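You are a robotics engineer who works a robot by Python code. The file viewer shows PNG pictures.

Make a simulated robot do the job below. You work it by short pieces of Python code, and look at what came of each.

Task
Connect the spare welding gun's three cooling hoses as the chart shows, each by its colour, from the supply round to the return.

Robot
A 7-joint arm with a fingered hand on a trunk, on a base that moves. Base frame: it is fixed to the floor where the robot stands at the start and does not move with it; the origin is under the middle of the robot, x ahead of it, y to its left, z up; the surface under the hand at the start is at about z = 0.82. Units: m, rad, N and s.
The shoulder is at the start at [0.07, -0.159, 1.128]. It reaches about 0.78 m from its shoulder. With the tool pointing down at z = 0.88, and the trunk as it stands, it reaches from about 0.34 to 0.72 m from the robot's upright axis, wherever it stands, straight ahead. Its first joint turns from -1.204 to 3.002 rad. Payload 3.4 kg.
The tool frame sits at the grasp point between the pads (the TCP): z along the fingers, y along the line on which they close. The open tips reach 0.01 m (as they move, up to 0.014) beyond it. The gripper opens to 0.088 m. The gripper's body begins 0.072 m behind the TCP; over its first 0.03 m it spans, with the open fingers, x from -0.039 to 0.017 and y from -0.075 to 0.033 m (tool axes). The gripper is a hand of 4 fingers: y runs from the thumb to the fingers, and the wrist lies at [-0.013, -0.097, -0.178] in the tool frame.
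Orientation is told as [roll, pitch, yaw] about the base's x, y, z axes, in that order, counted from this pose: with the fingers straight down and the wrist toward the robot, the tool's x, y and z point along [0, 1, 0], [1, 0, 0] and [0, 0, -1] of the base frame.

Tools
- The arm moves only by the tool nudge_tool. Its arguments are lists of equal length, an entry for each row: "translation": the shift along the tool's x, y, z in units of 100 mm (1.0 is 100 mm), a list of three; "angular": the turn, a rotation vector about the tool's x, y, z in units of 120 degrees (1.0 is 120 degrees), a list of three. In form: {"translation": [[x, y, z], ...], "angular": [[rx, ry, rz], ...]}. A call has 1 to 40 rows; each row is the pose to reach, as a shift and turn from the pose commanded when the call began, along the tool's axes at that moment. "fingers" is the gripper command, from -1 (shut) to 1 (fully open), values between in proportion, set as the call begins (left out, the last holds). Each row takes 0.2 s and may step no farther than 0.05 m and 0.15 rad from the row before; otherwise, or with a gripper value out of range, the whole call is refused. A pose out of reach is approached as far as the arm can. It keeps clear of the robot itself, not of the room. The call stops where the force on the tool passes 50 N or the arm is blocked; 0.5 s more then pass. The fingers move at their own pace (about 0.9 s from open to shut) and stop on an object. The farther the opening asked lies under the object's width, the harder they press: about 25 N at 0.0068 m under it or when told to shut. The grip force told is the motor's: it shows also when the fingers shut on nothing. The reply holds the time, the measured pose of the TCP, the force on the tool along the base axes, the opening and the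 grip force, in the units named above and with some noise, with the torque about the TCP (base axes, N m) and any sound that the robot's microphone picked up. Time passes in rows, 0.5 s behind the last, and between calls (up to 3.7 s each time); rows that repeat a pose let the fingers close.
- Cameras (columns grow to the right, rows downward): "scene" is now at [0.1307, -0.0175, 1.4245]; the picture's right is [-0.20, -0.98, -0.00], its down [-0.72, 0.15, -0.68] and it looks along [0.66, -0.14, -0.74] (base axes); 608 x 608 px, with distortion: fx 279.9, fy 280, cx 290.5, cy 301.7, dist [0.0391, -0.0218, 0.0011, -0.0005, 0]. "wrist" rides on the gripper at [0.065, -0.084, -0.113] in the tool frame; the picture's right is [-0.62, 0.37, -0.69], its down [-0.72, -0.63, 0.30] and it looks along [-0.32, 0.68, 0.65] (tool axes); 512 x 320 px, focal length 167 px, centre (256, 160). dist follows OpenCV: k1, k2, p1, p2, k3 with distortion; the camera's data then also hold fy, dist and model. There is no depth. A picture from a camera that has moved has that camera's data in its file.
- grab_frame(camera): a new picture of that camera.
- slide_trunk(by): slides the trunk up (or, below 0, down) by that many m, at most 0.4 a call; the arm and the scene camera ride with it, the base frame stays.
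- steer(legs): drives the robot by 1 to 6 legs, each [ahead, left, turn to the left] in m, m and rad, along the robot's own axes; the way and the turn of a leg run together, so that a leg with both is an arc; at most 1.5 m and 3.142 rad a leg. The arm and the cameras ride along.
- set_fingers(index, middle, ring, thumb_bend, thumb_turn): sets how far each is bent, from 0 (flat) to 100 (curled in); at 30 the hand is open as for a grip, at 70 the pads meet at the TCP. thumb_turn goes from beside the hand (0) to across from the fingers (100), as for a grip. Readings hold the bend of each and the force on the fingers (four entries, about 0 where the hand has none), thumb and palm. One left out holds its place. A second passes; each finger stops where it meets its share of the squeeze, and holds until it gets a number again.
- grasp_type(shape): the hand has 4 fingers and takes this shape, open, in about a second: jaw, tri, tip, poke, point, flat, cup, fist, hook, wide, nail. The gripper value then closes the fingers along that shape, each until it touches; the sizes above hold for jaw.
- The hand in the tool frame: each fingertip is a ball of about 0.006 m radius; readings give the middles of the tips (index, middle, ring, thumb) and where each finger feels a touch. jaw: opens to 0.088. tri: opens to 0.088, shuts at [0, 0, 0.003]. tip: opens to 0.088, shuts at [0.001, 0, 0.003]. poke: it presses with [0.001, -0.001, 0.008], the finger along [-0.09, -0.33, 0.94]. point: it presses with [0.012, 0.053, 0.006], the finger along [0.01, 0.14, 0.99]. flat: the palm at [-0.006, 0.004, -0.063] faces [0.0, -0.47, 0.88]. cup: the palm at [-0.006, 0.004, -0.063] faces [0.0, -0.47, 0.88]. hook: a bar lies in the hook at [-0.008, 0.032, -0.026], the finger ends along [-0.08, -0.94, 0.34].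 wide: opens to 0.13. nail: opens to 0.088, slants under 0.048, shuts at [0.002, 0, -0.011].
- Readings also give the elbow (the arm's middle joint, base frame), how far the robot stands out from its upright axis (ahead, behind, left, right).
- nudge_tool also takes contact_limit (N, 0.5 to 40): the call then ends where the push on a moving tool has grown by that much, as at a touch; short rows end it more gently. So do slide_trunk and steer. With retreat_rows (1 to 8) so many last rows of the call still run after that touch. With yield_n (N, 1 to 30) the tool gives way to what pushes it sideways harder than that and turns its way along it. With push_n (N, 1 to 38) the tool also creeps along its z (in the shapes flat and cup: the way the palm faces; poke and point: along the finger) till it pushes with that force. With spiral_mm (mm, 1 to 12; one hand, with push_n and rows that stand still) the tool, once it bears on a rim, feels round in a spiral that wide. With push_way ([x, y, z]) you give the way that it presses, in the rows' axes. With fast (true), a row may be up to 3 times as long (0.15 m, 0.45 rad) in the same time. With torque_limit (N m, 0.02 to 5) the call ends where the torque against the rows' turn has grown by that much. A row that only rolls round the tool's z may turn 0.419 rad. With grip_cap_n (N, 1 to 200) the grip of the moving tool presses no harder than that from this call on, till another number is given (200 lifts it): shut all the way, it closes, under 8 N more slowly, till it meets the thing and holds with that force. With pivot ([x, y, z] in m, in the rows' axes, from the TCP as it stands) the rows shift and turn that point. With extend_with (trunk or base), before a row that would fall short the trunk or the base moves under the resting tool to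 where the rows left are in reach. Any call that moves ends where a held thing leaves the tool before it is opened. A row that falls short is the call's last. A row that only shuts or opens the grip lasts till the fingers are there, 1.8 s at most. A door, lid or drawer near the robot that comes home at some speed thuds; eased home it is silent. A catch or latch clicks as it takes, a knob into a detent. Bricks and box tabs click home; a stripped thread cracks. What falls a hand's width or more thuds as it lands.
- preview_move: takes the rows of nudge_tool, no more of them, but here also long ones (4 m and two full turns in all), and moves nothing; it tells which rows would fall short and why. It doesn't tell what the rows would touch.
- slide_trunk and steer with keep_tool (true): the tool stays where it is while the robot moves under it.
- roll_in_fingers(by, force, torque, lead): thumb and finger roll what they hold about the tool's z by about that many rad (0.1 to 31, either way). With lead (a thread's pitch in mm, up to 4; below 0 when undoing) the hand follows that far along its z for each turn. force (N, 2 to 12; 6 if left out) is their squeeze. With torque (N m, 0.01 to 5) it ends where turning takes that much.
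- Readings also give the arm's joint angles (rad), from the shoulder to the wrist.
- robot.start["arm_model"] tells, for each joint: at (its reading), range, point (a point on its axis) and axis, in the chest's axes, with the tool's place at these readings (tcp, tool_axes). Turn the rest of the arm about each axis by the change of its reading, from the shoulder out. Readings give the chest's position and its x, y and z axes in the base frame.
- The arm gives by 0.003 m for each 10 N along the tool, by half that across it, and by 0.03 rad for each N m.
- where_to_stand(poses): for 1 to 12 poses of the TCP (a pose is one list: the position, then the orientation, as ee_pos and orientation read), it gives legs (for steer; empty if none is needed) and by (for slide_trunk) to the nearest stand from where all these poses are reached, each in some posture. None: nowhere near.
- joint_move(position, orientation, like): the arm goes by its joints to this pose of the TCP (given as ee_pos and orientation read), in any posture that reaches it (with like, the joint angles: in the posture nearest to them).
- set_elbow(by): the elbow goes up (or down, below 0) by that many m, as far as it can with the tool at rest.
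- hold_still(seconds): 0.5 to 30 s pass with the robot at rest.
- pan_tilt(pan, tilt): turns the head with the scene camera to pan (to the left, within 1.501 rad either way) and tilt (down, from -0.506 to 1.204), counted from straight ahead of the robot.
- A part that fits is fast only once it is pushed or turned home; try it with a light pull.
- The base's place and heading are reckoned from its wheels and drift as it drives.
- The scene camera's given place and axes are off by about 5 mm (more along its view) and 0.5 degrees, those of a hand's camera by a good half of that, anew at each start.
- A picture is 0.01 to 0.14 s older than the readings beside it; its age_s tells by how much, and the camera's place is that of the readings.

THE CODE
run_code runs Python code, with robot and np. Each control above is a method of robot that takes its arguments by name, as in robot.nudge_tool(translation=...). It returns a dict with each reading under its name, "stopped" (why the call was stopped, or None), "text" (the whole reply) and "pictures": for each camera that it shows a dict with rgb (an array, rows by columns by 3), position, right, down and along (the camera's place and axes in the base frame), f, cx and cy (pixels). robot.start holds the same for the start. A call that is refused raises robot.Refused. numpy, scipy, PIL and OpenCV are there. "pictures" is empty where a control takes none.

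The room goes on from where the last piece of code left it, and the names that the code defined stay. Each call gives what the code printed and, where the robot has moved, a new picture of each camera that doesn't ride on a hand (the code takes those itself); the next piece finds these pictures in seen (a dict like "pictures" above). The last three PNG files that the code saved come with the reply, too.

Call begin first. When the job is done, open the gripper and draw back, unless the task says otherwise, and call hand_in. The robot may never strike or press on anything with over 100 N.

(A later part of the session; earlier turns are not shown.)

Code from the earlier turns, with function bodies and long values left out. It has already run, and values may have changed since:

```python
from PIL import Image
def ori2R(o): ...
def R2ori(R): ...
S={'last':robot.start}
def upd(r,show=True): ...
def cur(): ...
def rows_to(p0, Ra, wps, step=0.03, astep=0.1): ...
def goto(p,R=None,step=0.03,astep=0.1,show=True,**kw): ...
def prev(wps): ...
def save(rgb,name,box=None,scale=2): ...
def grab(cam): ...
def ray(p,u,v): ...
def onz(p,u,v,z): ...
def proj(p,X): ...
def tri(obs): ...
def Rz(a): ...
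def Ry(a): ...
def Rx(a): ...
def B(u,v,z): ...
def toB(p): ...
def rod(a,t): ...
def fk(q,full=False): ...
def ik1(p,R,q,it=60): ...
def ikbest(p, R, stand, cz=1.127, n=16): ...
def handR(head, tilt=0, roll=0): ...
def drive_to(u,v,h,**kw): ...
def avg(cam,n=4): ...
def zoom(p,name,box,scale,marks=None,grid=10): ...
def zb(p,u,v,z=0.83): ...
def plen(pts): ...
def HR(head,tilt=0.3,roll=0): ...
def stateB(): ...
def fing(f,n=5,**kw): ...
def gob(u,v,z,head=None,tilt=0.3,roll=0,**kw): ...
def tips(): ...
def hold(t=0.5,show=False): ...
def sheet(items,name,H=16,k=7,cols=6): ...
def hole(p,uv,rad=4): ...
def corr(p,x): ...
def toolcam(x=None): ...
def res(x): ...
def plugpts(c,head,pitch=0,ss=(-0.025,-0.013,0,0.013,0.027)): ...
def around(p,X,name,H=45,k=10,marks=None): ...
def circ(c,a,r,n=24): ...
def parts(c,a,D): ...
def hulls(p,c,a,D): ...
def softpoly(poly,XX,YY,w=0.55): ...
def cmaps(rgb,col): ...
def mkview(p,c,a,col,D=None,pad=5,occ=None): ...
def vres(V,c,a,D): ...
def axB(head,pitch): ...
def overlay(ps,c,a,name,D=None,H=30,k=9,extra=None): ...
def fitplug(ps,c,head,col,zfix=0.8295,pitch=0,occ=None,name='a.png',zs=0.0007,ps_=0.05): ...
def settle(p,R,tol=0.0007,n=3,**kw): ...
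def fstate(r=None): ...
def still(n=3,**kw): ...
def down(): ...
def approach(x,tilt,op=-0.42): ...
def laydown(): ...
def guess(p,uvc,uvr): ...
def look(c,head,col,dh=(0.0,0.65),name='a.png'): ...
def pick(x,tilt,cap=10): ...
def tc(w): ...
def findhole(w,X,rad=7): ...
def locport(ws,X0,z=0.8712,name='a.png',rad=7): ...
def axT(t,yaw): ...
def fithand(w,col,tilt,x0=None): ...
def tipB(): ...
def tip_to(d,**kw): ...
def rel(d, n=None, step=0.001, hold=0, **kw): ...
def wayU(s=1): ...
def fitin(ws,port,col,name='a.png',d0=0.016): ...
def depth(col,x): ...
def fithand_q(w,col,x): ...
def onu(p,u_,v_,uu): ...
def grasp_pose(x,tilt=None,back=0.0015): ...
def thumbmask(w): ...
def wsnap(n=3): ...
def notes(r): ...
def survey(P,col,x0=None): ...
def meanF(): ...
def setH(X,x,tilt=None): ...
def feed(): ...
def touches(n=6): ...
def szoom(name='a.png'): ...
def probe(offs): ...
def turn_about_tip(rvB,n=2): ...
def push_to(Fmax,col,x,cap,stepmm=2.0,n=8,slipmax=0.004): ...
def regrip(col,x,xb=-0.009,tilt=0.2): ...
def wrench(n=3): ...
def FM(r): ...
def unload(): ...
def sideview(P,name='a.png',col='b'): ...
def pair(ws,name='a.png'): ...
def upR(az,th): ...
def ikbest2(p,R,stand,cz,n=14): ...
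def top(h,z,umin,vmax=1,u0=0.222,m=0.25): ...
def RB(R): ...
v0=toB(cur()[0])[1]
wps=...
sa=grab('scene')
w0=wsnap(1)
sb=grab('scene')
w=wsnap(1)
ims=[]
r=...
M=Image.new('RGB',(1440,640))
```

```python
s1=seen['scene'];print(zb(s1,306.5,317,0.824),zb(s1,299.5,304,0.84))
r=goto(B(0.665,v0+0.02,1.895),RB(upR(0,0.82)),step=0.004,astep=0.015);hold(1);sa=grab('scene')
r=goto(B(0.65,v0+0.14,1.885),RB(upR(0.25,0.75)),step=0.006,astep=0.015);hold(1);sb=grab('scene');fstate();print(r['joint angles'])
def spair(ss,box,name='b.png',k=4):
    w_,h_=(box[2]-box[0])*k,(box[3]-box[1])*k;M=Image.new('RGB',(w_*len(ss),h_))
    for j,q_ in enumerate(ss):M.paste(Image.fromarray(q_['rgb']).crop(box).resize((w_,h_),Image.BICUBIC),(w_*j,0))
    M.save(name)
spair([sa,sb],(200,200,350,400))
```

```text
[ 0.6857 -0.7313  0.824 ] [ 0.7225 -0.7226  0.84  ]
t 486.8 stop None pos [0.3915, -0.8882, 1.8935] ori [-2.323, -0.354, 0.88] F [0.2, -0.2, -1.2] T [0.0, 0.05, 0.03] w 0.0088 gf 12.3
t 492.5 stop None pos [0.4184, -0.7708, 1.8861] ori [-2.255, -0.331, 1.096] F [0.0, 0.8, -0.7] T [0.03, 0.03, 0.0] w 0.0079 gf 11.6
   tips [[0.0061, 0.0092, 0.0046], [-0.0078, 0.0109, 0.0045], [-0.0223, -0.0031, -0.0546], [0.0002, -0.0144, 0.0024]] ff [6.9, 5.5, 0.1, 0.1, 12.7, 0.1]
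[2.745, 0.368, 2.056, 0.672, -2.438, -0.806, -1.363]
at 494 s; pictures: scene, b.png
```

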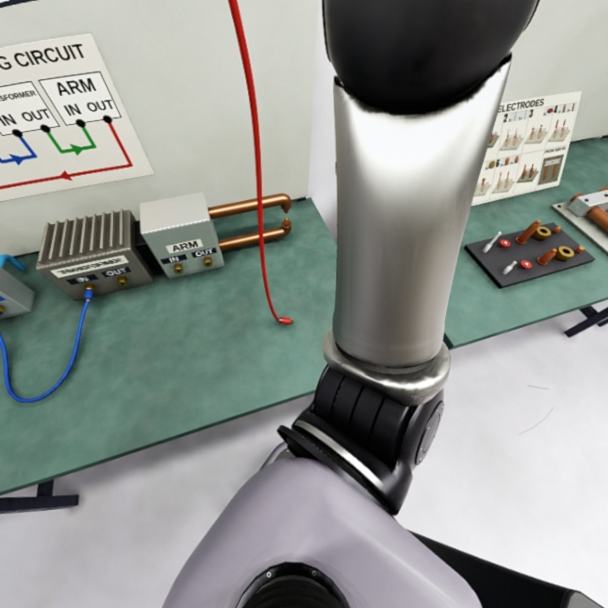

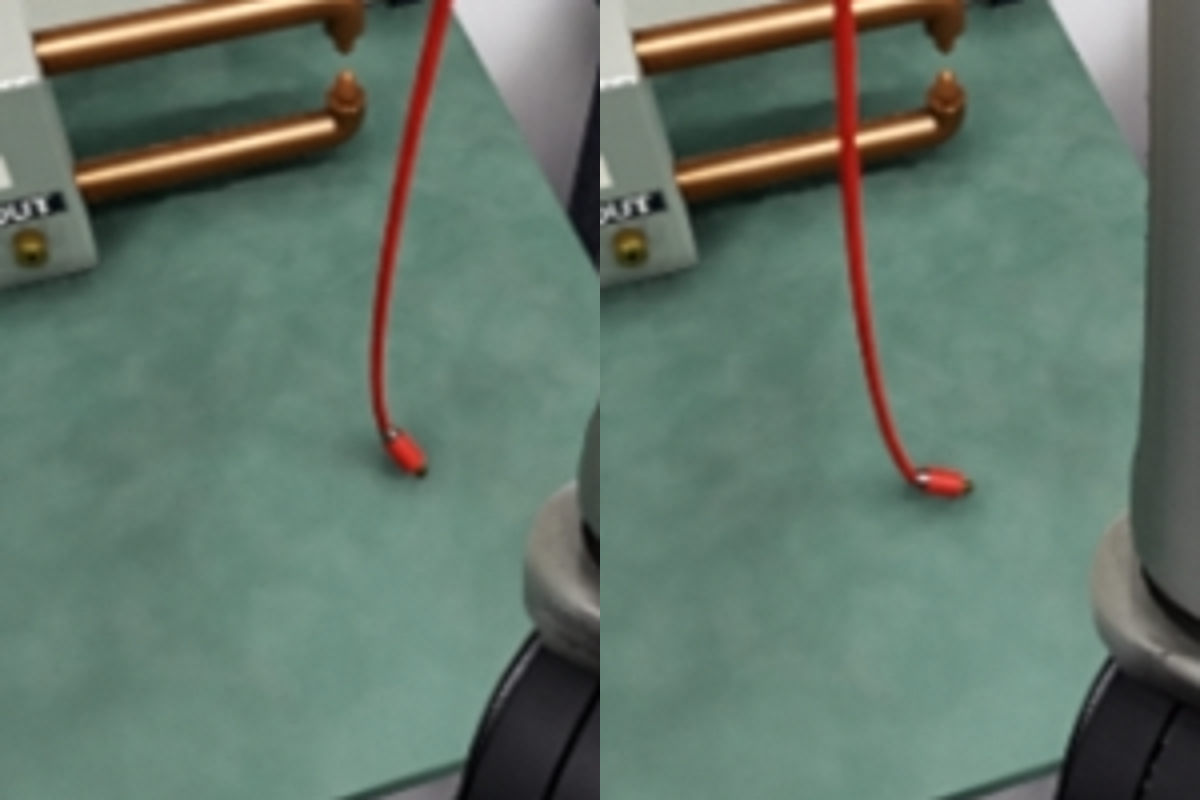

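```python
s1=seen['scene'];print(zb(s1,292,321,0.826),zb(s1,280,319.5,0.835))
def follow(u,v,h=0.6):
    r=drive_to(u,v,h,keep_tool=True);print('   tool',toB(r['ee_pos']),r['joint angles']);return r
r=goto(B(0.65,-0.55,1.83),RB(upR(0.3,0.5)),step=0.008,astep=0.025)
r=follow(0.19,-0.42);fstate()
r=goto(B(0.63,-0.49,1.75),RB(upR(0.2,0.25)),step=0.008,astep=0.025);fstate()
r=follow(0.16,-0.27);fstate()
r=goto(B(0.615,-0.37,1.62),RB(upR(0.3,0.0)),step=0.01,astep=0.025);fstate();print(r['joint angles'])
```

```text
[ 0.6842 -0.6885  0.826 ] [ 0.6936 -0.6573  0.835 ]
t 496.7 stop None pos [0.4316, -0.735, 1.83] ori [-2.023, -0.232, 1.089] F [-1.3, -0.5, -1.2] T [0.03, 0.02, 0.0] w 0.0079 gf 12.5
t 500.8 stop None pos [0.4302, -0.7319, 1.8303] ori [-2.022, -0.23, 1.093] F [-0.4, 0.5, -0.3] T [-0.01, 0.0, -0.03] w 0.0083 gf 12.4
stand [ 0.188 -0.416] 0.6
   tool [ 0.6486 -0.5478  1.8303] [2.812, 0.607, 2.175, 0.747, -2.201, -1.147, -1.62]
   tips [[0.0061, 0.0092, 0.0046], [-0.0078, 0.0109, 0.0045], [-0.0223, -0.0031, -0.0546], [0.0002, -0.0144, 0.0024]] ff [7.1, 5.8, 0.0, 0.1, 13.0, 0.1]
t 503.9 stop None pos [0.4304, -0.6712, 1.7496] ori [-1.793, -0.117, 0.948] F [-0.5, -0.6, -1.1] T [0.01, 0.0, 0.02] w 0.0083 gf 11.7
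   tips [[0.0061, 0.0092, 0.0046], [-0.0083, 0.011, 0.0033], [-0.0223, -0.0031, -0.0546], [0.0002, -0.0144, 0.0024]] ff [7.2, 5.7, 0.1, 0.1, 12.9, 0.2]
t 507.7 stop None pos [0.4307, -0.669, 1.7508] ori [-1.793, -0.117, 0.948] F [-0.1, -0.1, -0.3] T [0.0, 0.03, 0.01] w 0.0085 gf 11.9
stand [ 0.157 -0.268] 0.604
   tool [ 0.6282 -0.4883  1.7508] [2.864, 0.803, 2.138, 0.902, -2.199, -1.478, -1.635]
   tips [[0.0061, 0.0092, 0.0046], [-0.0075, 0.0099, 0.0034], [-0.0223, -0.0031, -0.0546], [0.0002, -0.0144, 0.0024]] ff [8.1, 5.3, 0.1, 0.0, 13.3, 0.0]
t 511.9 stop None pos [0.4569, -0.5532, 1.6197] ori [-1.57, -0.002, 1.032] F [0.5, -0.4, -0.7] T [-0.03, 0.02, 0.02] w 0.0084 gf 11.8
   tips [[0.0061, 0.0092, 0.0046], [-0.0075, 0.0099, 0.0034], [-0.0223, -0.0031, -0.0546], [0.0007, -0.0147, 0.0037]] ff [7.9, 5.1, 0.0, 0.0, 13.1, 0.0]
[2.597, 1.042, 2.128, 1.607, -1.976, -1.724, -1.108]
at 512 s; pictures: scene
```

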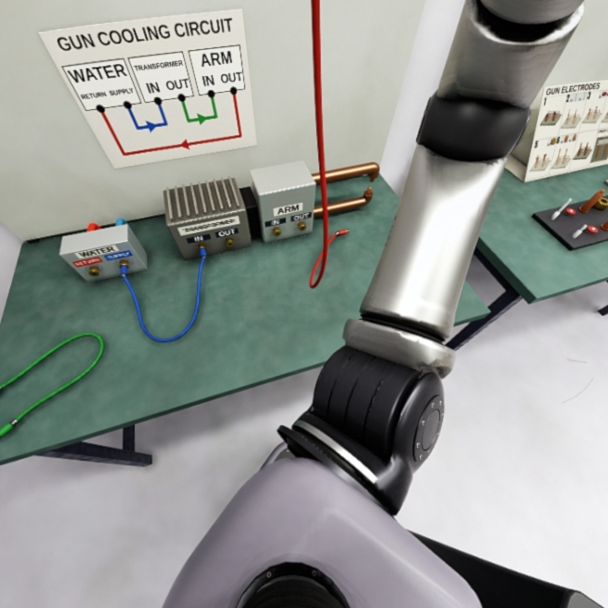

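```python
s1=avg('scene',2);zoom(s1,'a.png',(250,160,400,310),5)
print([zb(s1,*q,0.826).round(3) for q in [(343,231.5),(333,238),(322,256),(311,282)]])
r=follow(0.16,-0.12);fstate()
r=goto(B(0.625,-0.22,1.47),RB(upR(0.3,0.0)),step=0.01,astep=0.025);fstate();print(r['joint angles'])
```

```text
[array([ 0.902, -0.642,  0.826]), array([ 0.883, -0.599,  0.826]), array([ 0.819, -0.536,  0.826]), array([ 0.732, -0.468,  0.826])]
t 515.5 stop None pos [0.4563, -0.5509, 1.6208] ori [-1.569, -0.001, 1.028] F [0.4, 0.6, 0.2] T [0.02, 0.02, -0.03] w 0.0084 gf 12.2
stand [ 0.163 -0.121] 0.604
   tool [ 0.6132 -0.3684  1.6208] [2.78, 1.15, 2.183, 1.347, -1.943, -1.826, -1.484]
   tips [[0.0063, 0.0091, 0.0039], [-0.0072, 0.0097, 0.0026], [-0.0223, -0.0031, -0.0546], [0.0007, -0.0147, 0.0037]] ff [7.4, 4.8, 0.0, 0.0, 12.0, 0.0]
t 520.3 stop None pos [0.5175, -0.4152, 1.4703] ori [-1.568, -0.003, 1.035] F [-0.4, 0.7, -0.2] T [-0.01, 0.0, -0.03] w 0.0092 gf 11.5
   tips [[0.0075, 0.0086, 0.004], [-0.0072, 0.0097, 0.0026], [-0.0223, -0.0031, -0.0546], [0.0002, -0.0139, 0.0029]] ff [7.4, 5.6, 0.0, 0.0, 12.8, 0.0]
[2.477, 1.578, 2.004, 2.236, -1.833, -1.48, -0.881]
at 520 s; pictures: scene, a.png
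```

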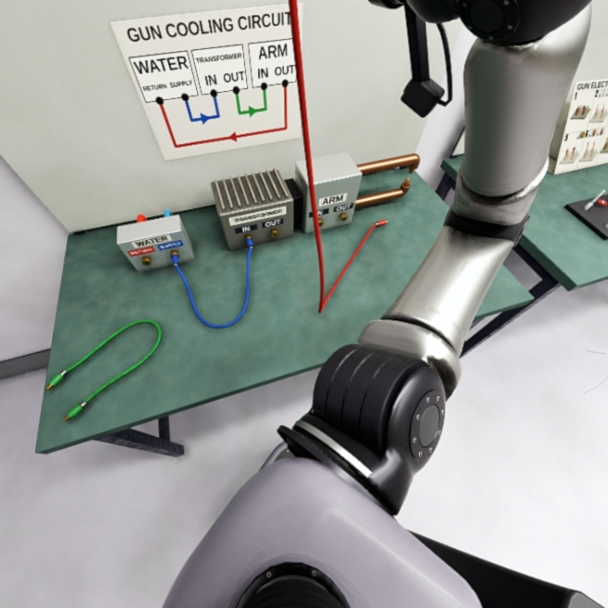

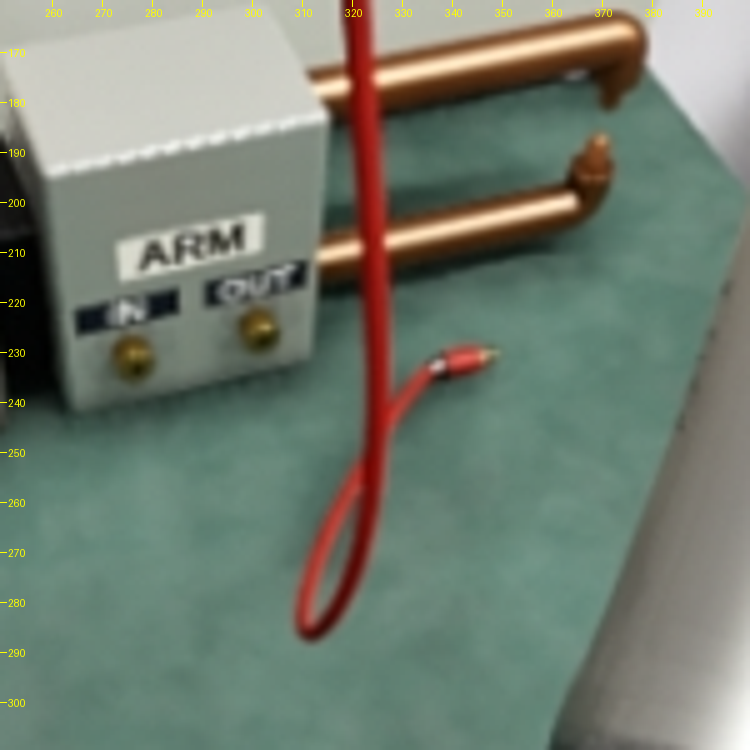

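```python
s1=seen['scene'];print([zb(s1,*q,0.826).round(3) for q in [(382,222),(320,310)]])
r=follow(0.16,0.02);fstate()
r=goto(B(0.66,-0.06,1.33),HR(0.1,1.5),step=0.01,astep=0.025);fstate();print(r['joint angles'],r['elbow'])
r=upd(robot.pan_tilt(pan=-0.7,tilt=0.95),False)
```

```text
[array([ 0.903, -0.644,  0.826]), array([ 0.634, -0.314,  0.826])]
t 524.0 stop None pos [0.5153, -0.4157, 1.47] ori [-1.57, -0.006, 1.031] F [0.5, 0.0, -0.9] T [-0.02, 0.01, -0.01] w 0.0083 gf 12.2
stand [0.158 0.022] 0.595
   tool [ 0.624  -0.2213  1.47  ] [2.541, 1.799, 2.126, 1.993, -1.616, -1.522, -1.332]
   tips [[0.0075, 0.0086, 0.004], [-0.0072, 0.0097, 0.0026], [-0.0223, -0.0031, -0.0546], [0.0002, -0.0139, 0.0029]] ff [6.8, 5.6, 0.1, 0.0, 12.5, 0.0]
t 529.1 stop None pos [0.6049, -0.276, 1.3303] ori [-1.501, 0.006, 1.336] F [0.6, -0.1, -1.6] T [-0.02, 0.03, 0.04] w 0.0087 gf 11.9
   tips [[0.0075, 0.0086, 0.004], [-0.0072, 0.0097, 0.0026], [-0.0223, -0.0031, -0.0546], [0.0002, -0.0139, 0.0029]] ff [6.8, 5.6, 0.0, 0.1, 12.5, 0.1]
[2.445, 2.096, 1.627, 2.424, -1.585, -0.958, -1.248] [0.2568, -0.4353, 1.1287]
at 530 s; pictures: scene
```

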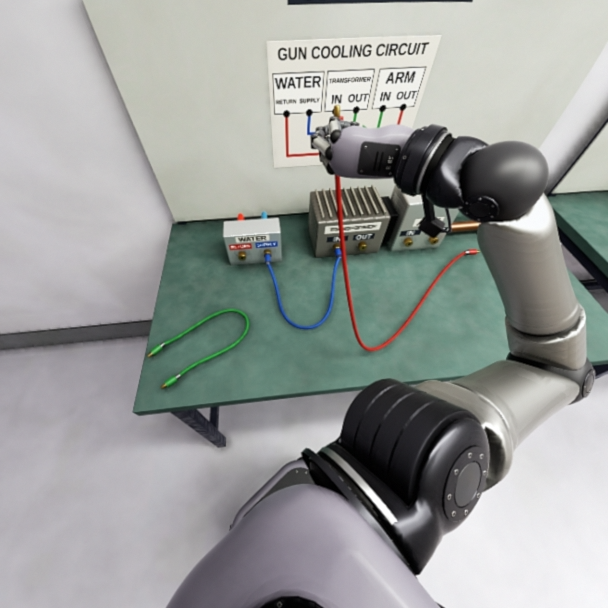

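```python
s1=seen['scene'];print([zb(s1,*q,0.826).round(3) for q in [(472,252),(400,330),(372,350)]])
r=goto(B(0.76,0.06,1.23),HR(0.4,1.3),step=0.01,astep=0.025);fstate();print(r['joint angles'],r['elbow'])
sa=grab('scene')
r=follow(0.2,0.14);fstate()
r=goto(B(0.81,0.15,1.11),HR(0.6,1.0),step=0.01,astep=0.025);fstate();print(r['joint angles'],r['elbow'])
save(sa['rgb'],'a.png',(120,180,520,430),2.5)
```

```text
[array([ 0.898, -0.64 ,  0.826]), array([ 0.631, -0.302,  0.826]), array([ 0.58 , -0.209,  0.826])]
t 534.7 stop None pos [0.735, -0.1944, 1.2296] ori [-1.301, -0.005, 1.632] F [1.1, 0.5, -0.3] T [-0.02, -0.01, -0.02] w 0.0087 gf 12.0
   tips [[0.0075, 0.0086, 0.004], [-0.0072, 0.0097, 0.0026], [-0.0223, -0.0031, -0.0546], [0.0002, -0.0139, 0.0029]] ff [6.8, 5.7, 0.0, 0.1, 12.4, 0.0]
[2.297, 1.719, 1.152, 2.065, -1.34, -0.532, -1.573] [0.3323, -0.4388, 1.1991]
t 538.0 stop None pos [0.7355, -0.1958, 1.2294] ori [-1.301, -0.004, 1.634] F [0.0, 0.0, 0.1] T [0.02, 0.0, -0.02] w 0.0087 gf 12.1
stand [0.202 0.137] 0.598
   tool [0.7588 0.0592 1.2294] [2.377, 2.119, 1.34, 2.108, -1.112, -0.932, -1.878]
   tips [[0.0075, 0.0086, 0.004], [-0.0072, 0.0097, 0.0026], [-0.0223, -0.0031, -0.0546], [0.0002, -0.0139, 0.0029]] ff [6.8, 5.4, 0.0, 0.0, 12.4, 0.0]
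t 541.8 stop None pos [0.815, -0.1261, 1.1087] ori [-0.999, -0.003, 1.83] F [-0.8, 0.3, 0.1] T [-0.01, -0.03, 0.02] w 0.0086 gf 12.0
   tips [[0.0075, 0.0086, 0.004], [-0.0083, 0.0097, 0.0038], [-0.0223, -0.0031, -0.0546], [0.0002, -0.0139, 0.0029]] ff [7.1, 5.2, 0.0, 0.1, 12.3, 0.1]
[2.325, 1.695, 0.883, 1.799, -0.834, -0.782, -2.122] [0.42, -0.3405, 1.1993]
at 542 s; pictures: scene, a.png
```

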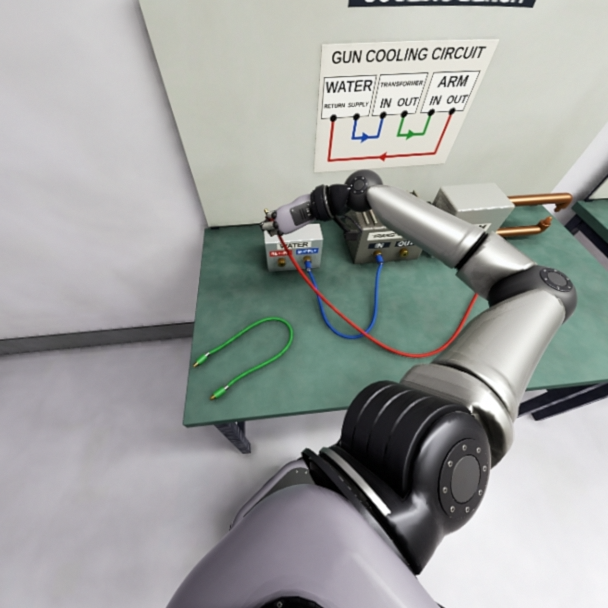

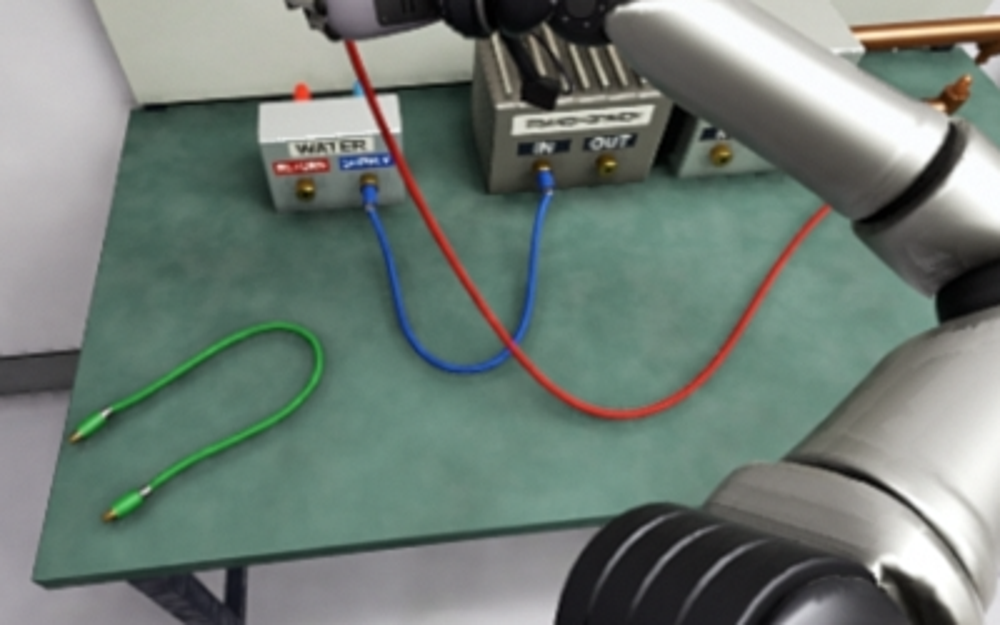

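```python
r=goto(B(0.825,0.205,0.99),HR(0.75,0.55),step=0.01,astep=0.03);fstate()
r=upd(robot.slide_trunk(by=-0.07,keep_tool=True));notes(r)
prev([(B(0.83,0.225,0.87),HR(0.8,0.12)),(B(0.83,0.225,0.83),HR(0.8,0.12))])
r=goto(B(0.83,0.225,0.87),HR(0.8,0.12),step=0.008,astep=0.03);fstate();print(r['joint angles'])
```

```text
t 546.3 stop None pos [0.8461, -0.0806, 0.9913] ori [-0.553, 0.001, 1.987] F [0.0, 0.0, 0.2] T [0.0, -0.04, -0.01] w 0.0086 gf 12.2
   tips [[0.0075, 0.0086, 0.004], [-0.0083, 0.0097, 0.0038], [-0.0223, -0.0031, -0.0546], [0.0002, -0.0139, 0.0029]] ff [6.9, 5.4, 0.0, 0.0, 12.3, 0.0]
t 548.2 stop None pos [0.8461, -0.0806, 0.9917] ori [-0.553, 0.001, 1.987] F [0.3, -0.5, -0.4] T [-0.02, -0.03, -0.01] w 0.0086 gf 12.2
every row is in reach
fingertips at the last pose, as now bent (base frame): [[0.848, -0.059, 0.824], [0.86, -0.051, 0.827], [0.872, -0.06, 0.886], [0.864, -0.076, 0.826]]
t 551.9 stop None pos [0.8582, -0.0645, 0.8683] ori [-0.118, 0.001, 2.033] F [0.3, 0.1, -1.1] T [0.0, -0.01, -0.01] w 0.0086 gf 12.0
   tips [[0.0075, 0.0086, 0.004], [-0.0083, 0.0097, 0.0038], [-0.0223, -0.0031, -0.0546], [0.0002, -0.0139, 0.0029]] ff [6.9, 5.4, 0.0, 0.1, 12.3, 0.0]
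[1.62, 0.639, 0.764, 0.621, -0.229, -1.391, -2.173]
at 552 s; pictures: scene
```

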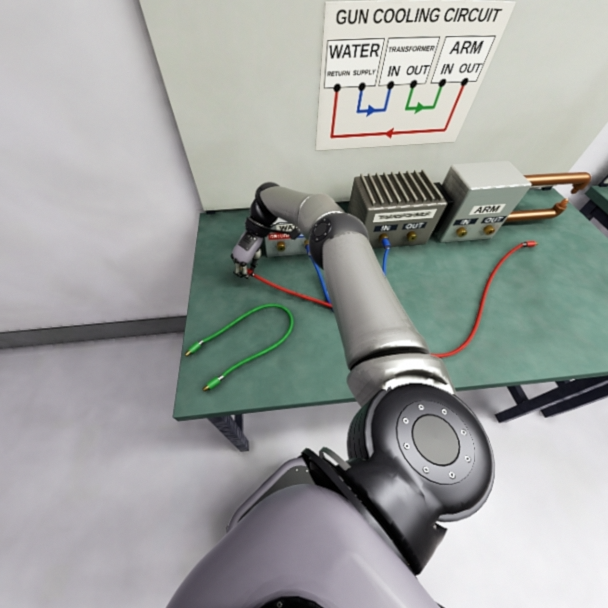

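```python
laydown()
gob(0.76,0.2,0.98,0.9,0.2,show=False)
gob(0.62,0.3,0.97,1.6,0.2,show=False)
r=upd(robot.pan_tilt(pan=-0.6,tilt=0.95),False)
s1=avg('scene',2);save(s1['rgb'],'a.png',(100,170,580,440),2.5)
```

```text
t 555.3 stop stopped in row 7: the force on the tool changed by as much as was asked; the commanded pose now lies on the row's line, as far along as the tool got pos [0.8581, -0.0641, 0.8324] ori [-0.12, 0.001, 2.033] F [0.1, -0.1, 0.5] T [-0.03, 0.02, 0.01] w 0.0087 gf 11.8
   > stopped in row 7: the force on the tool changed by as much as was asked; the commanded pose now lies on the row's line, as far along as the tool got
t 557.0 stop None pos [0.8564, -0.0642, 0.8312] ori [-0.118, 0.001, 2.033] F [-0.3, 0.7, -0.8] T [0.03, 0.01, 0.02] w 0.026 gf 0.1
t 558.7 stop None pos [0.8596, -0.0651, 0.8996] ori [-0.118, 0.001, 2.033] F [0.0, 0.5, 0.8] T [-0.01, 0.01, -0.02] w 0.026 gf 0.1
at 563 s; pictures: scene, a.png
```

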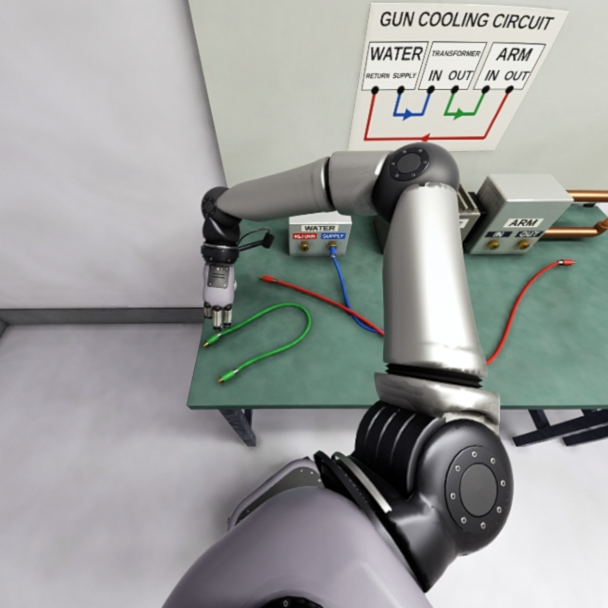

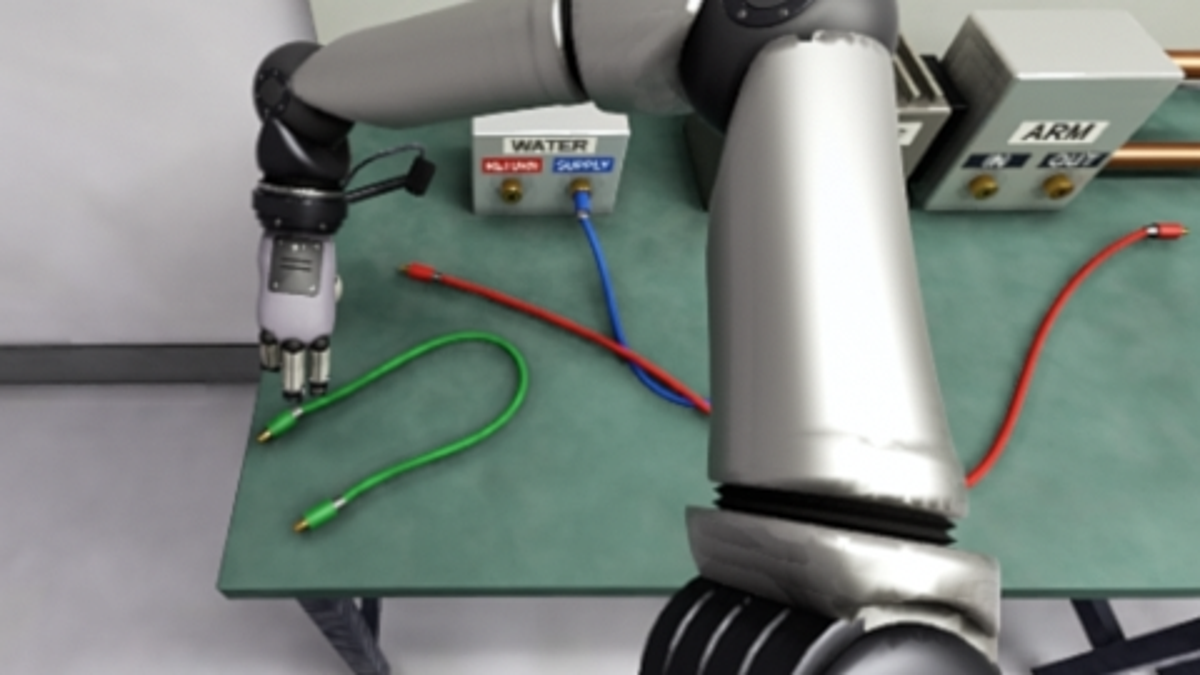

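```python
g2c,g2h=guess(s1,(228,376),(236.5,371));print(g2c,g2h)
gob(0.55,0.30,0.92,2.1,0.2,show=False);hold();w=wsnap(2)
x=fitplug([w],g2c,g2h,'g',name='b.png')
xg2,ws=look(x,x[3],'g',dh=(0.35,0.0));print(S['last']['joint angles'])
```

```text
[0.55   0.3056 0.829 ] 2.1492035400812886
plug [ 0.5505  0.3096  0.8294  2.1866 -0.0166] cost 10.5
plug [ 0.5499  0.3079  0.8295  2.187  -0.0189] cost 31.9
[1.925, 0.504, 0.803, 1.765, -0.637, -1.243, -2.491]
at 569 s; pictures: scene, b.png, a.png
```

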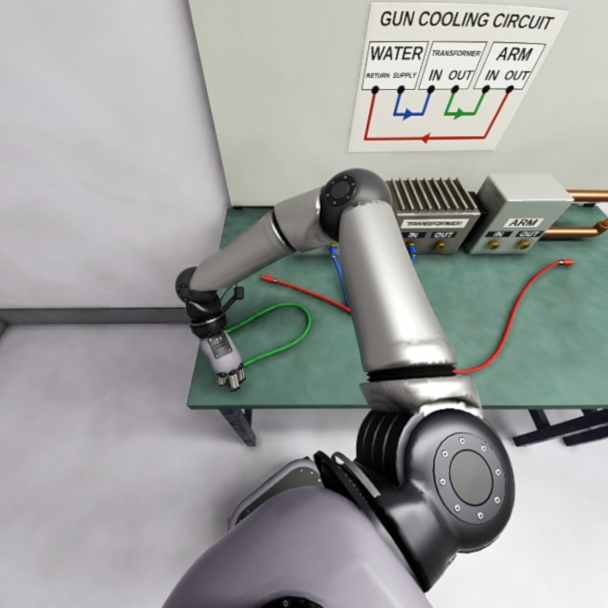

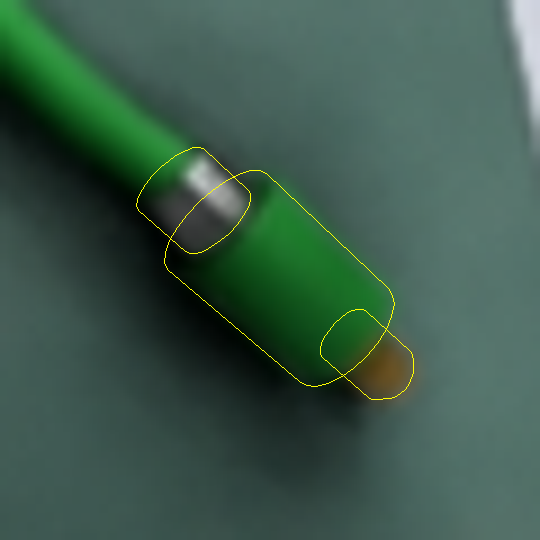

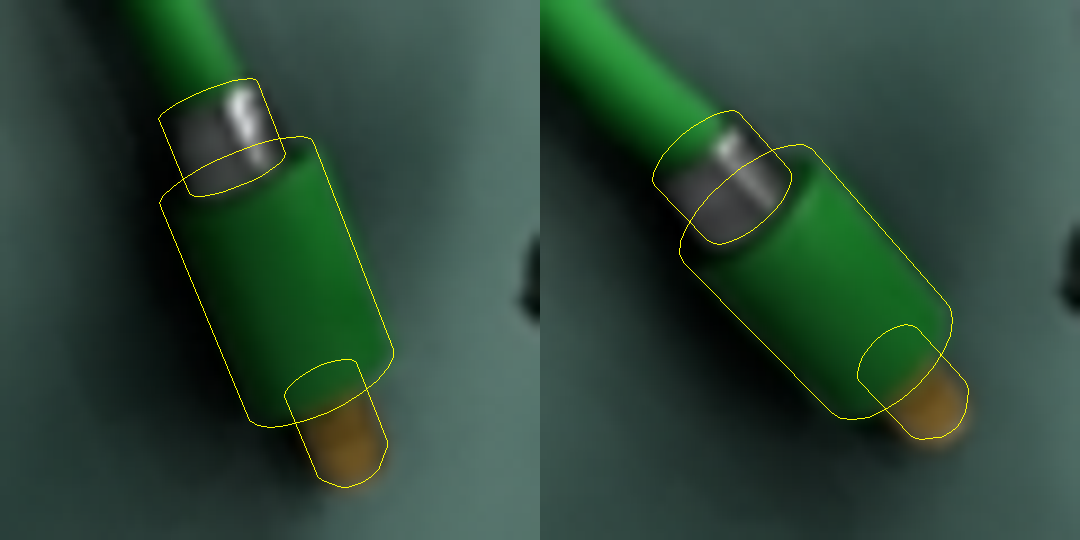

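```python
TILT=0.14
G=pick(xg2,TILT)
xg0=fithand(G['w0'],'g',TILT)
wps=[(B(0.60,0.27,0.98),HR(1.8,0.45)),(B(0.66,0.23,1.14),HR(1.3,0.85)),(B(0.69,0.2,1.30),HR(0.8,1.2)),(B(0.70,0.18,1.43),HR(0.4,1.4))]
prev(wps)
ss=[]
for q in wps[:2]:
    r=goto(*q,step=0.01,astep=0.04);fstate();ss.append(grab('scene'))
    if r['stopped']:break
spair(ss,(150,200,400,440),k=3)
```

```text
settled err [-0.0009  0.0011  0.0006] 0.004
[-0.0006  0.0007  0.0062]
t 575.2 stop stopped in row 9: the force on the tool changed by as much as was asked; the commanded pose now lies on the row's line, as far along as the tool got pos [0.621, 0.1048, 0.8323] ori [-0.139, 0.0, -2.856] F [0.5, 0.6, 2.3] T [0.0, 0.05, 0.02] w 0.0251 gf 0.1
   > stopped in row 9: the force on the tool changed by as much as was asked; the commanded pose now lies on the row's line, as far along as the tool got
[-0.0003 -0.0018  0.0013] [0.8281 0.8299 0.8827 0.8293]
t 576.1 stop None pos [0.6208, 0.105, 0.8325] ori [-0.139, 0.0, -2.855] F [0.2, 1.2, 1.9] T [0.02, 0.03, -0.02] w 0.0246 gf 0.1
t 578.7 stop None pos [0.6214, 0.1049, 0.8323] ori [-0.139, 0.0, -2.856] F [0.0, -0.1, 2.5] T [0.01, 0.0, -0.02] w 0.0119 gf 9.8
   tips [[0.0086, 0.0111, 0.0025], [-0.007, 0.0118, 0.0027], [-0.0215, -0.0048, -0.0543], [-0.0006, -0.0127, 0.0013]] ff [7.6, 4.0, 0.0, 0.1, 9.7, 0.0]
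in hand {'c': array([-0.0026, -0.0004,  0.0047]), 'a': array([-0.9903, -0.0074,  0.1385]), 'tilt': 0.14}
t 581.6 stop None pos [0.6215, 0.1054, 0.8768] ori [-0.148, 0.004, -2.865] F [-0.3, -0.6, -1.0] T [0.02, 0.0, 0.02] w 0.0109 gf 10.3
   tips [[0.0076, 0.0122, 0.0042], [-0.0083, 0.0114, 0.0028], [-0.0215, -0.0048, -0.0543], [-0.0001, -0.0133, 0.0025]] ff [5.0, 4.0, 0.1, 0.0, 9.1, 0.0]
hand fit [-0.0046 -0.0001  0.003   0.0612 -0.003 ] tip [-0.0295 -0.0002  0.0045] cost 19.8
every row is in reach
fingertips at the last pose, as now bent (base frame): [[0.72, -0.048, 1.422], [0.722, -0.048, 1.438], [0.668, -0.067, 1.461], [0.722, -0.073, 1.431]]
t 584.8 stop None pos [0.6536, 0.0552, 0.9794] ori [-0.446, 0.001, 3.032] F [-0.6, -0.4, 0.0] T [0.03, 0.01, -0.02] w 0.0116 gf 9.7
   tips [[0.0076, 0.0122, 0.0042], [-0.0083, 0.0114, 0.0028], [-0.0215, -0.0048, -0.0543], [-0.0005, -0.0124, 0.0024]] ff [4.9, 4.3, 0.1, 0.0, 9.4, 0.0]
t 589.1 stop None pos [0.6997, -0.0006, 1.1412] ori [-0.848, -0.002, 2.533] F [-0.2, -0.2, 0.0] T [-0.04, 0.0, 0.01] w 0.0121 gf 9.9
   tips [[0.0076, 0.0122, 0.0042], [-0.0072, 0.0127, 0.0026], [-0.0215, -0.0048, -0.0543], [0.0012, -0.0125, 0.0019]] ff [5.2, 4.2, 0.1, 0.0, 9.4, 0.0]
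at 589 s; pictures: scene, b.png
```

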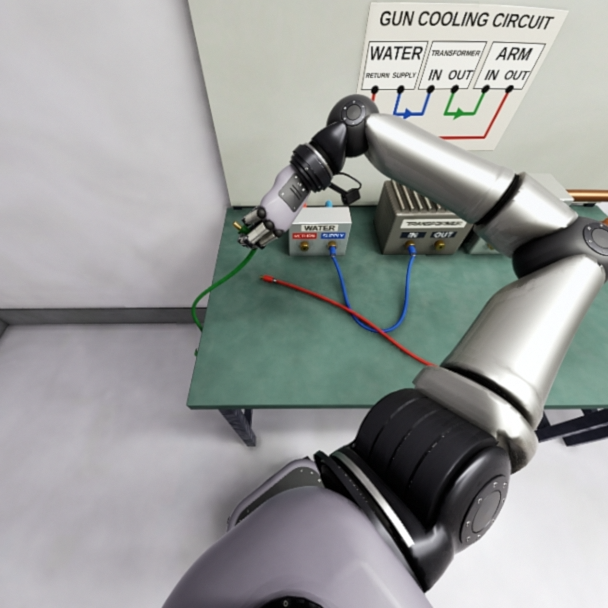

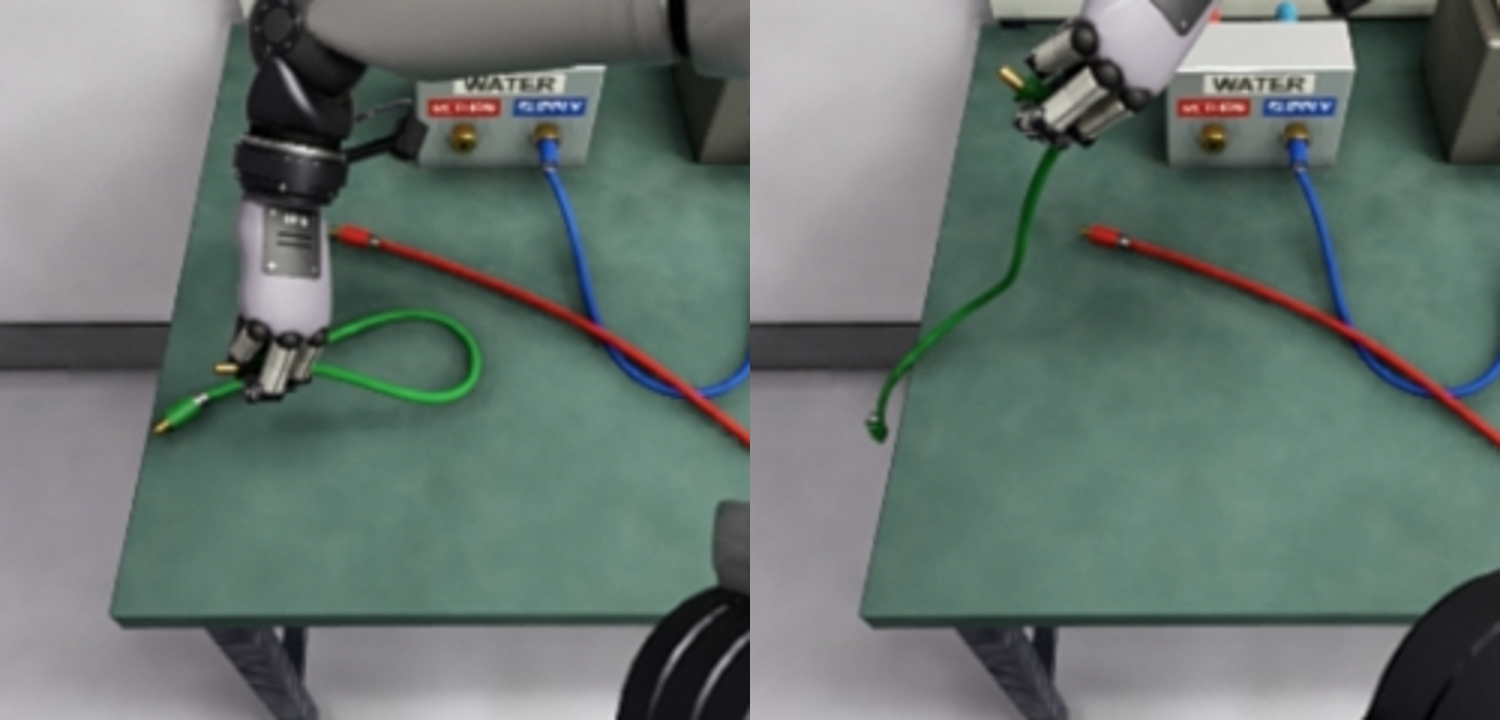

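```python
hold(1.5)
ss=[]
for q in [(B(0.68,0.27,1.26),HR(0.9,1.2)),(B(0.69,0.28,1.36),HR(0.6,1.4)),(B(0.70,0.27,1.45),HR(0.4,1.5))]:
    r=goto(*q,step=0.006,astep=0.03,contact_limit=4);fstate();ss.append(grab('scene'))
    if r['stopped']:break
hold(3)
spair(ss,(150,120,350,440),k=2)
```

```text
t 600.9 stop None pos [0.7313, 0.0293, 1.2609] ori [-1.206, -0.002, 2.134] F [0.1, -0.3, -0.6] T [0.03, -0.02, 0.02] w 0.0109 gf 9.8
   tips [[0.0068, 0.0118, 0.0048], [-0.0079, 0.0128, 0.004], [-0.0215, -0.0048, -0.0543], [-0.0004, -0.0129, 0.003]] ff [4.7, 4.4, 0.0, 0.0, 9.0, 0.1]
t 605.4 stop None pos [0.7446, 0.0351, 1.3593] ori [-1.399, 0.002, 1.834] F [-0.6, 1.1, -1.8] T [-0.02, 0.01, 0.01] w 0.0099 gf 10.2
   tips [[0.0077, 0.0125, 0.0039], [-0.0074, 0.0122, 0.0039], [-0.0215, -0.0048, -0.0543], [0.0002, -0.0129, 0.0029]] ff [4.9, 4.3, 0.1, 0.1, 9.1, 0.0]
t 609.9 stop None pos [0.7479, 0.0217, 1.4502] ori [-1.495, 0.001, 1.631] F [0.9, 0.2, -0.1] T [-0.01, -0.01, 0.0] w 0.0116 gf 10.0
   tips [[0.0077, 0.0125, 0.0036], [-0.0074, 0.0122, 0.0039], [-0.0215, -0.0048, -0.0543], [0.0001, -0.0117, 0.0019]] ff [5.2, 4.2, 0.1, 0.0, 9.3, 0.1]
at 613 s; pictures: scene, b.png
```

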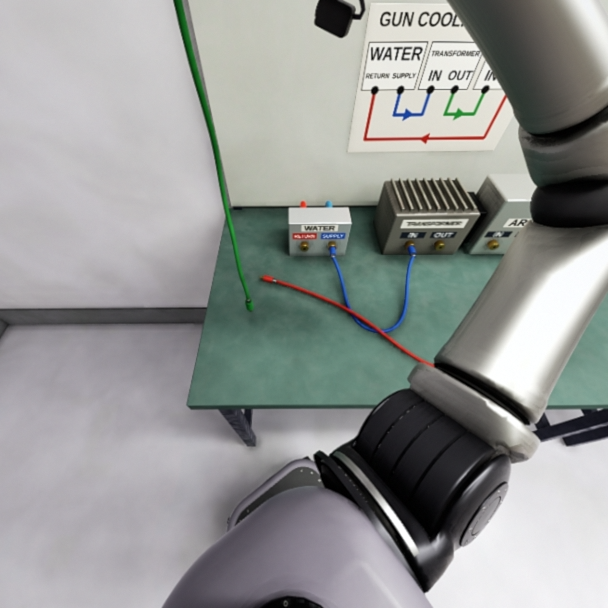

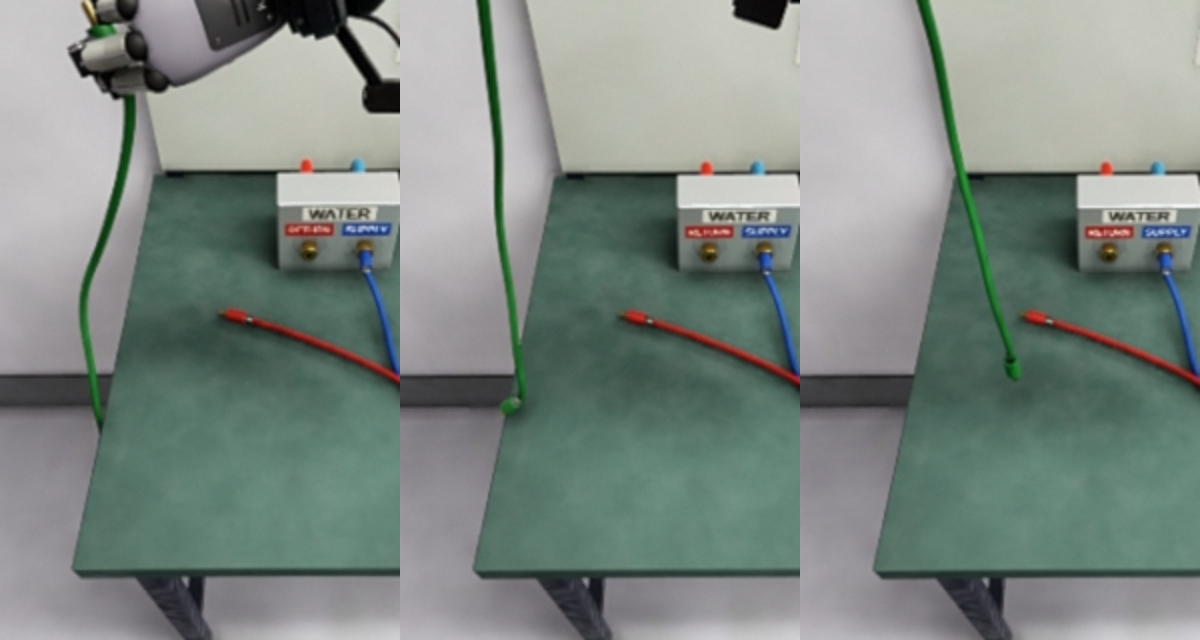

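```python
r=goto(B(0.72,0.02,1.47),HR(0.0,1.55),step=0.008,astep=0.03);fstate()
r=drive_to(0.225,-0.13,0.47);fstate()
r=upd(robot.pan_tilt(pan=-0.65,tilt=0.95),False)
prev([(B(0.82,-0.39,1.44),HR(-0.2,1.55)),(B(0.82,-0.39,1.38),HR(-0.2,1.55)),(B(0.70,-0.36,1.25),HR(-0.2,1.4)),(B(0.70,-0.29,1.1),HR(0,1.0)),(B(0.80,-0.26,0.9),HR(0,0.14)),(B(0.90,-0.26,0.87),HR(0,0.14))])
r=goto(B(0.81,-0.39,1.45),HR(-0.2,1.55),step=0.006,astep=0.03);fstate()
hold(4)
```

```text
t 620.1 stop None pos [0.6864, -0.2207, 1.4698] ori [-1.556, -0.005, 1.235] F [-1.0, -0.3, 0.4] T [0.0, 0.05, 0.02] w 0.0127 gf 10.3
   tips [[0.0078, 0.0126, 0.0031], [-0.0084, 0.0114, 0.0028], [-0.0215, -0.0048, -0.0543], [0.0001, -0.0117, 0.0019]] ff [5.4, 4.3, 0.0, 0.1, 9.4, 0.1]
t 622.7 stop None pos [0.5793, -0.5347, 1.4699] ori [-1.555, -0.006, 1.106] F [-0.6, -0.7, -0.7] T [0.01, -0.01, 0.01] w 0.0124 gf 10.5
stand [ 0.225 -0.128] 0.472
   tips [[0.0078, 0.0126, 0.0031], [-0.0074, 0.0117, 0.0016], [-0.0215, -0.0048, -0.0543], [0.0011, -0.0129, 0.0034]] ff [5.4, 3.7, 0.0, 0.0, 9.3, 0.0]
every row is in reach
fingertips at the last pose, as now bent (base frame): [[0.76, -0.531, 0.867], [0.774, -0.536, 0.87], [0.775, -0.552, 0.928], [0.76, -0.557, 0.868]]
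t 628.6 stop None pos [0.6357, -0.6363, 1.4488] ori [-1.55, 0.004, 1.038] F [1.2, -0.4, -0.4] T [0.01, 0.0, 0.06] w 0.0117 gf 10.1
   tips [[0.008, 0.0123, 0.0041], [-0.0068, 0.0134, 0.0029], [-0.0215, -0.0048, -0.0543], [-0.0004, -0.0117, 0.0013]] ff [4.8, 4.0, 0.1, 0.0, 8.6, 0.0]
at 633 s; pictures: scene
```

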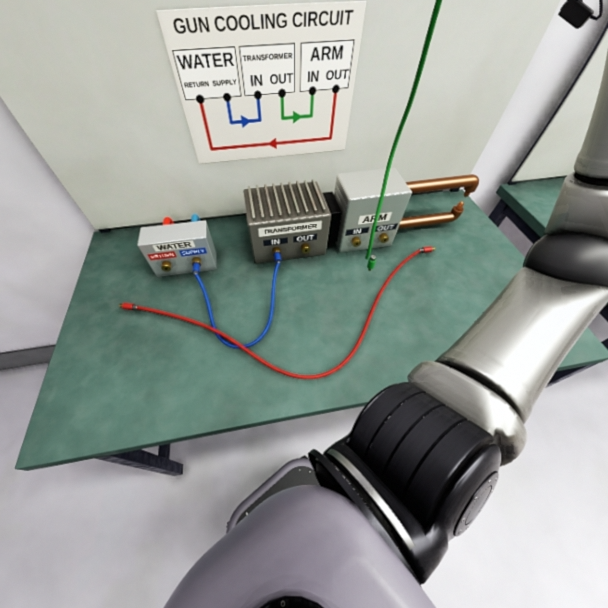

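```python
ss=[]
for q in [(B(0.815,-0.38,1.39),HR(-0.2,1.55)),(B(0.73,-0.335,1.35),HR(-0.25,1.55)),(B(0.68,-0.30,1.27),HR(-0.25,1.5))]:
    r=goto(*q,step=0.006,astep=0.03);fstate();hold(0.5);ss.append(grab('scene'))
    if r['stopped']:break
spair(ss,(270,200,440,390),k=3)
```

```text
t 640.1 stop None pos [0.6421, -0.6279, 1.3913] ori [-1.549, 0.003, 1.028] F [0.8, -0.1, -0.8] T [0.01, -0.03, -0.01] w 0.0111 gf 9.8
   tips [[0.0077, 0.013, 0.0042], [-0.007, 0.0133, 0.0032], [-0.0215, -0.0048, -0.0543], [-0.0004, -0.0117, 0.0013]] ff [5.3, 4.1, 0.1, 0.0, 9.3, 0.0]
t 645.0 stop None pos [0.5786, -0.5584, 1.35] ori [-1.552, -0.005, 0.98] F [0.2, -0.4, -0.7] T [-0.01, 0.0, 0.0] w 0.0123 gf 9.8
   tips [[0.0077, 0.013, 0.0042], [-0.0065, 0.0115, 0.0026], [-0.0215, -0.0048, -0.0543], [-0.0004, -0.0117, 0.0013]] ff [5.1, 3.9, 0.0, 0.1, 8.9, 0.0]
t 649.6 stop None pos [0.545, -0.5129, 1.2778] ori [-1.505, -0.002, 0.986] F [-0.9, 0.6, 0.8] T [0.01, -0.01, -0.02] w 0.0126 gf 10.2
   > out of reach, approached as far as the arm can: row 17 (row 17: joint 4 at its end (1 is at the shoulder); short by 0.008 m and 0.0 rad)
   tips [[0.008, 0.0114, 0.0034], [-0.0073, 0.0125, 0.0032], [-0.0215, -0.0048, -0.0543], [-0.0004, -0.0117, 0.0013]] ff [5.6, 3.8, 0.0, 0.0, 9.2, 0.0]
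at 650 s; pictures: scene, b.png
```

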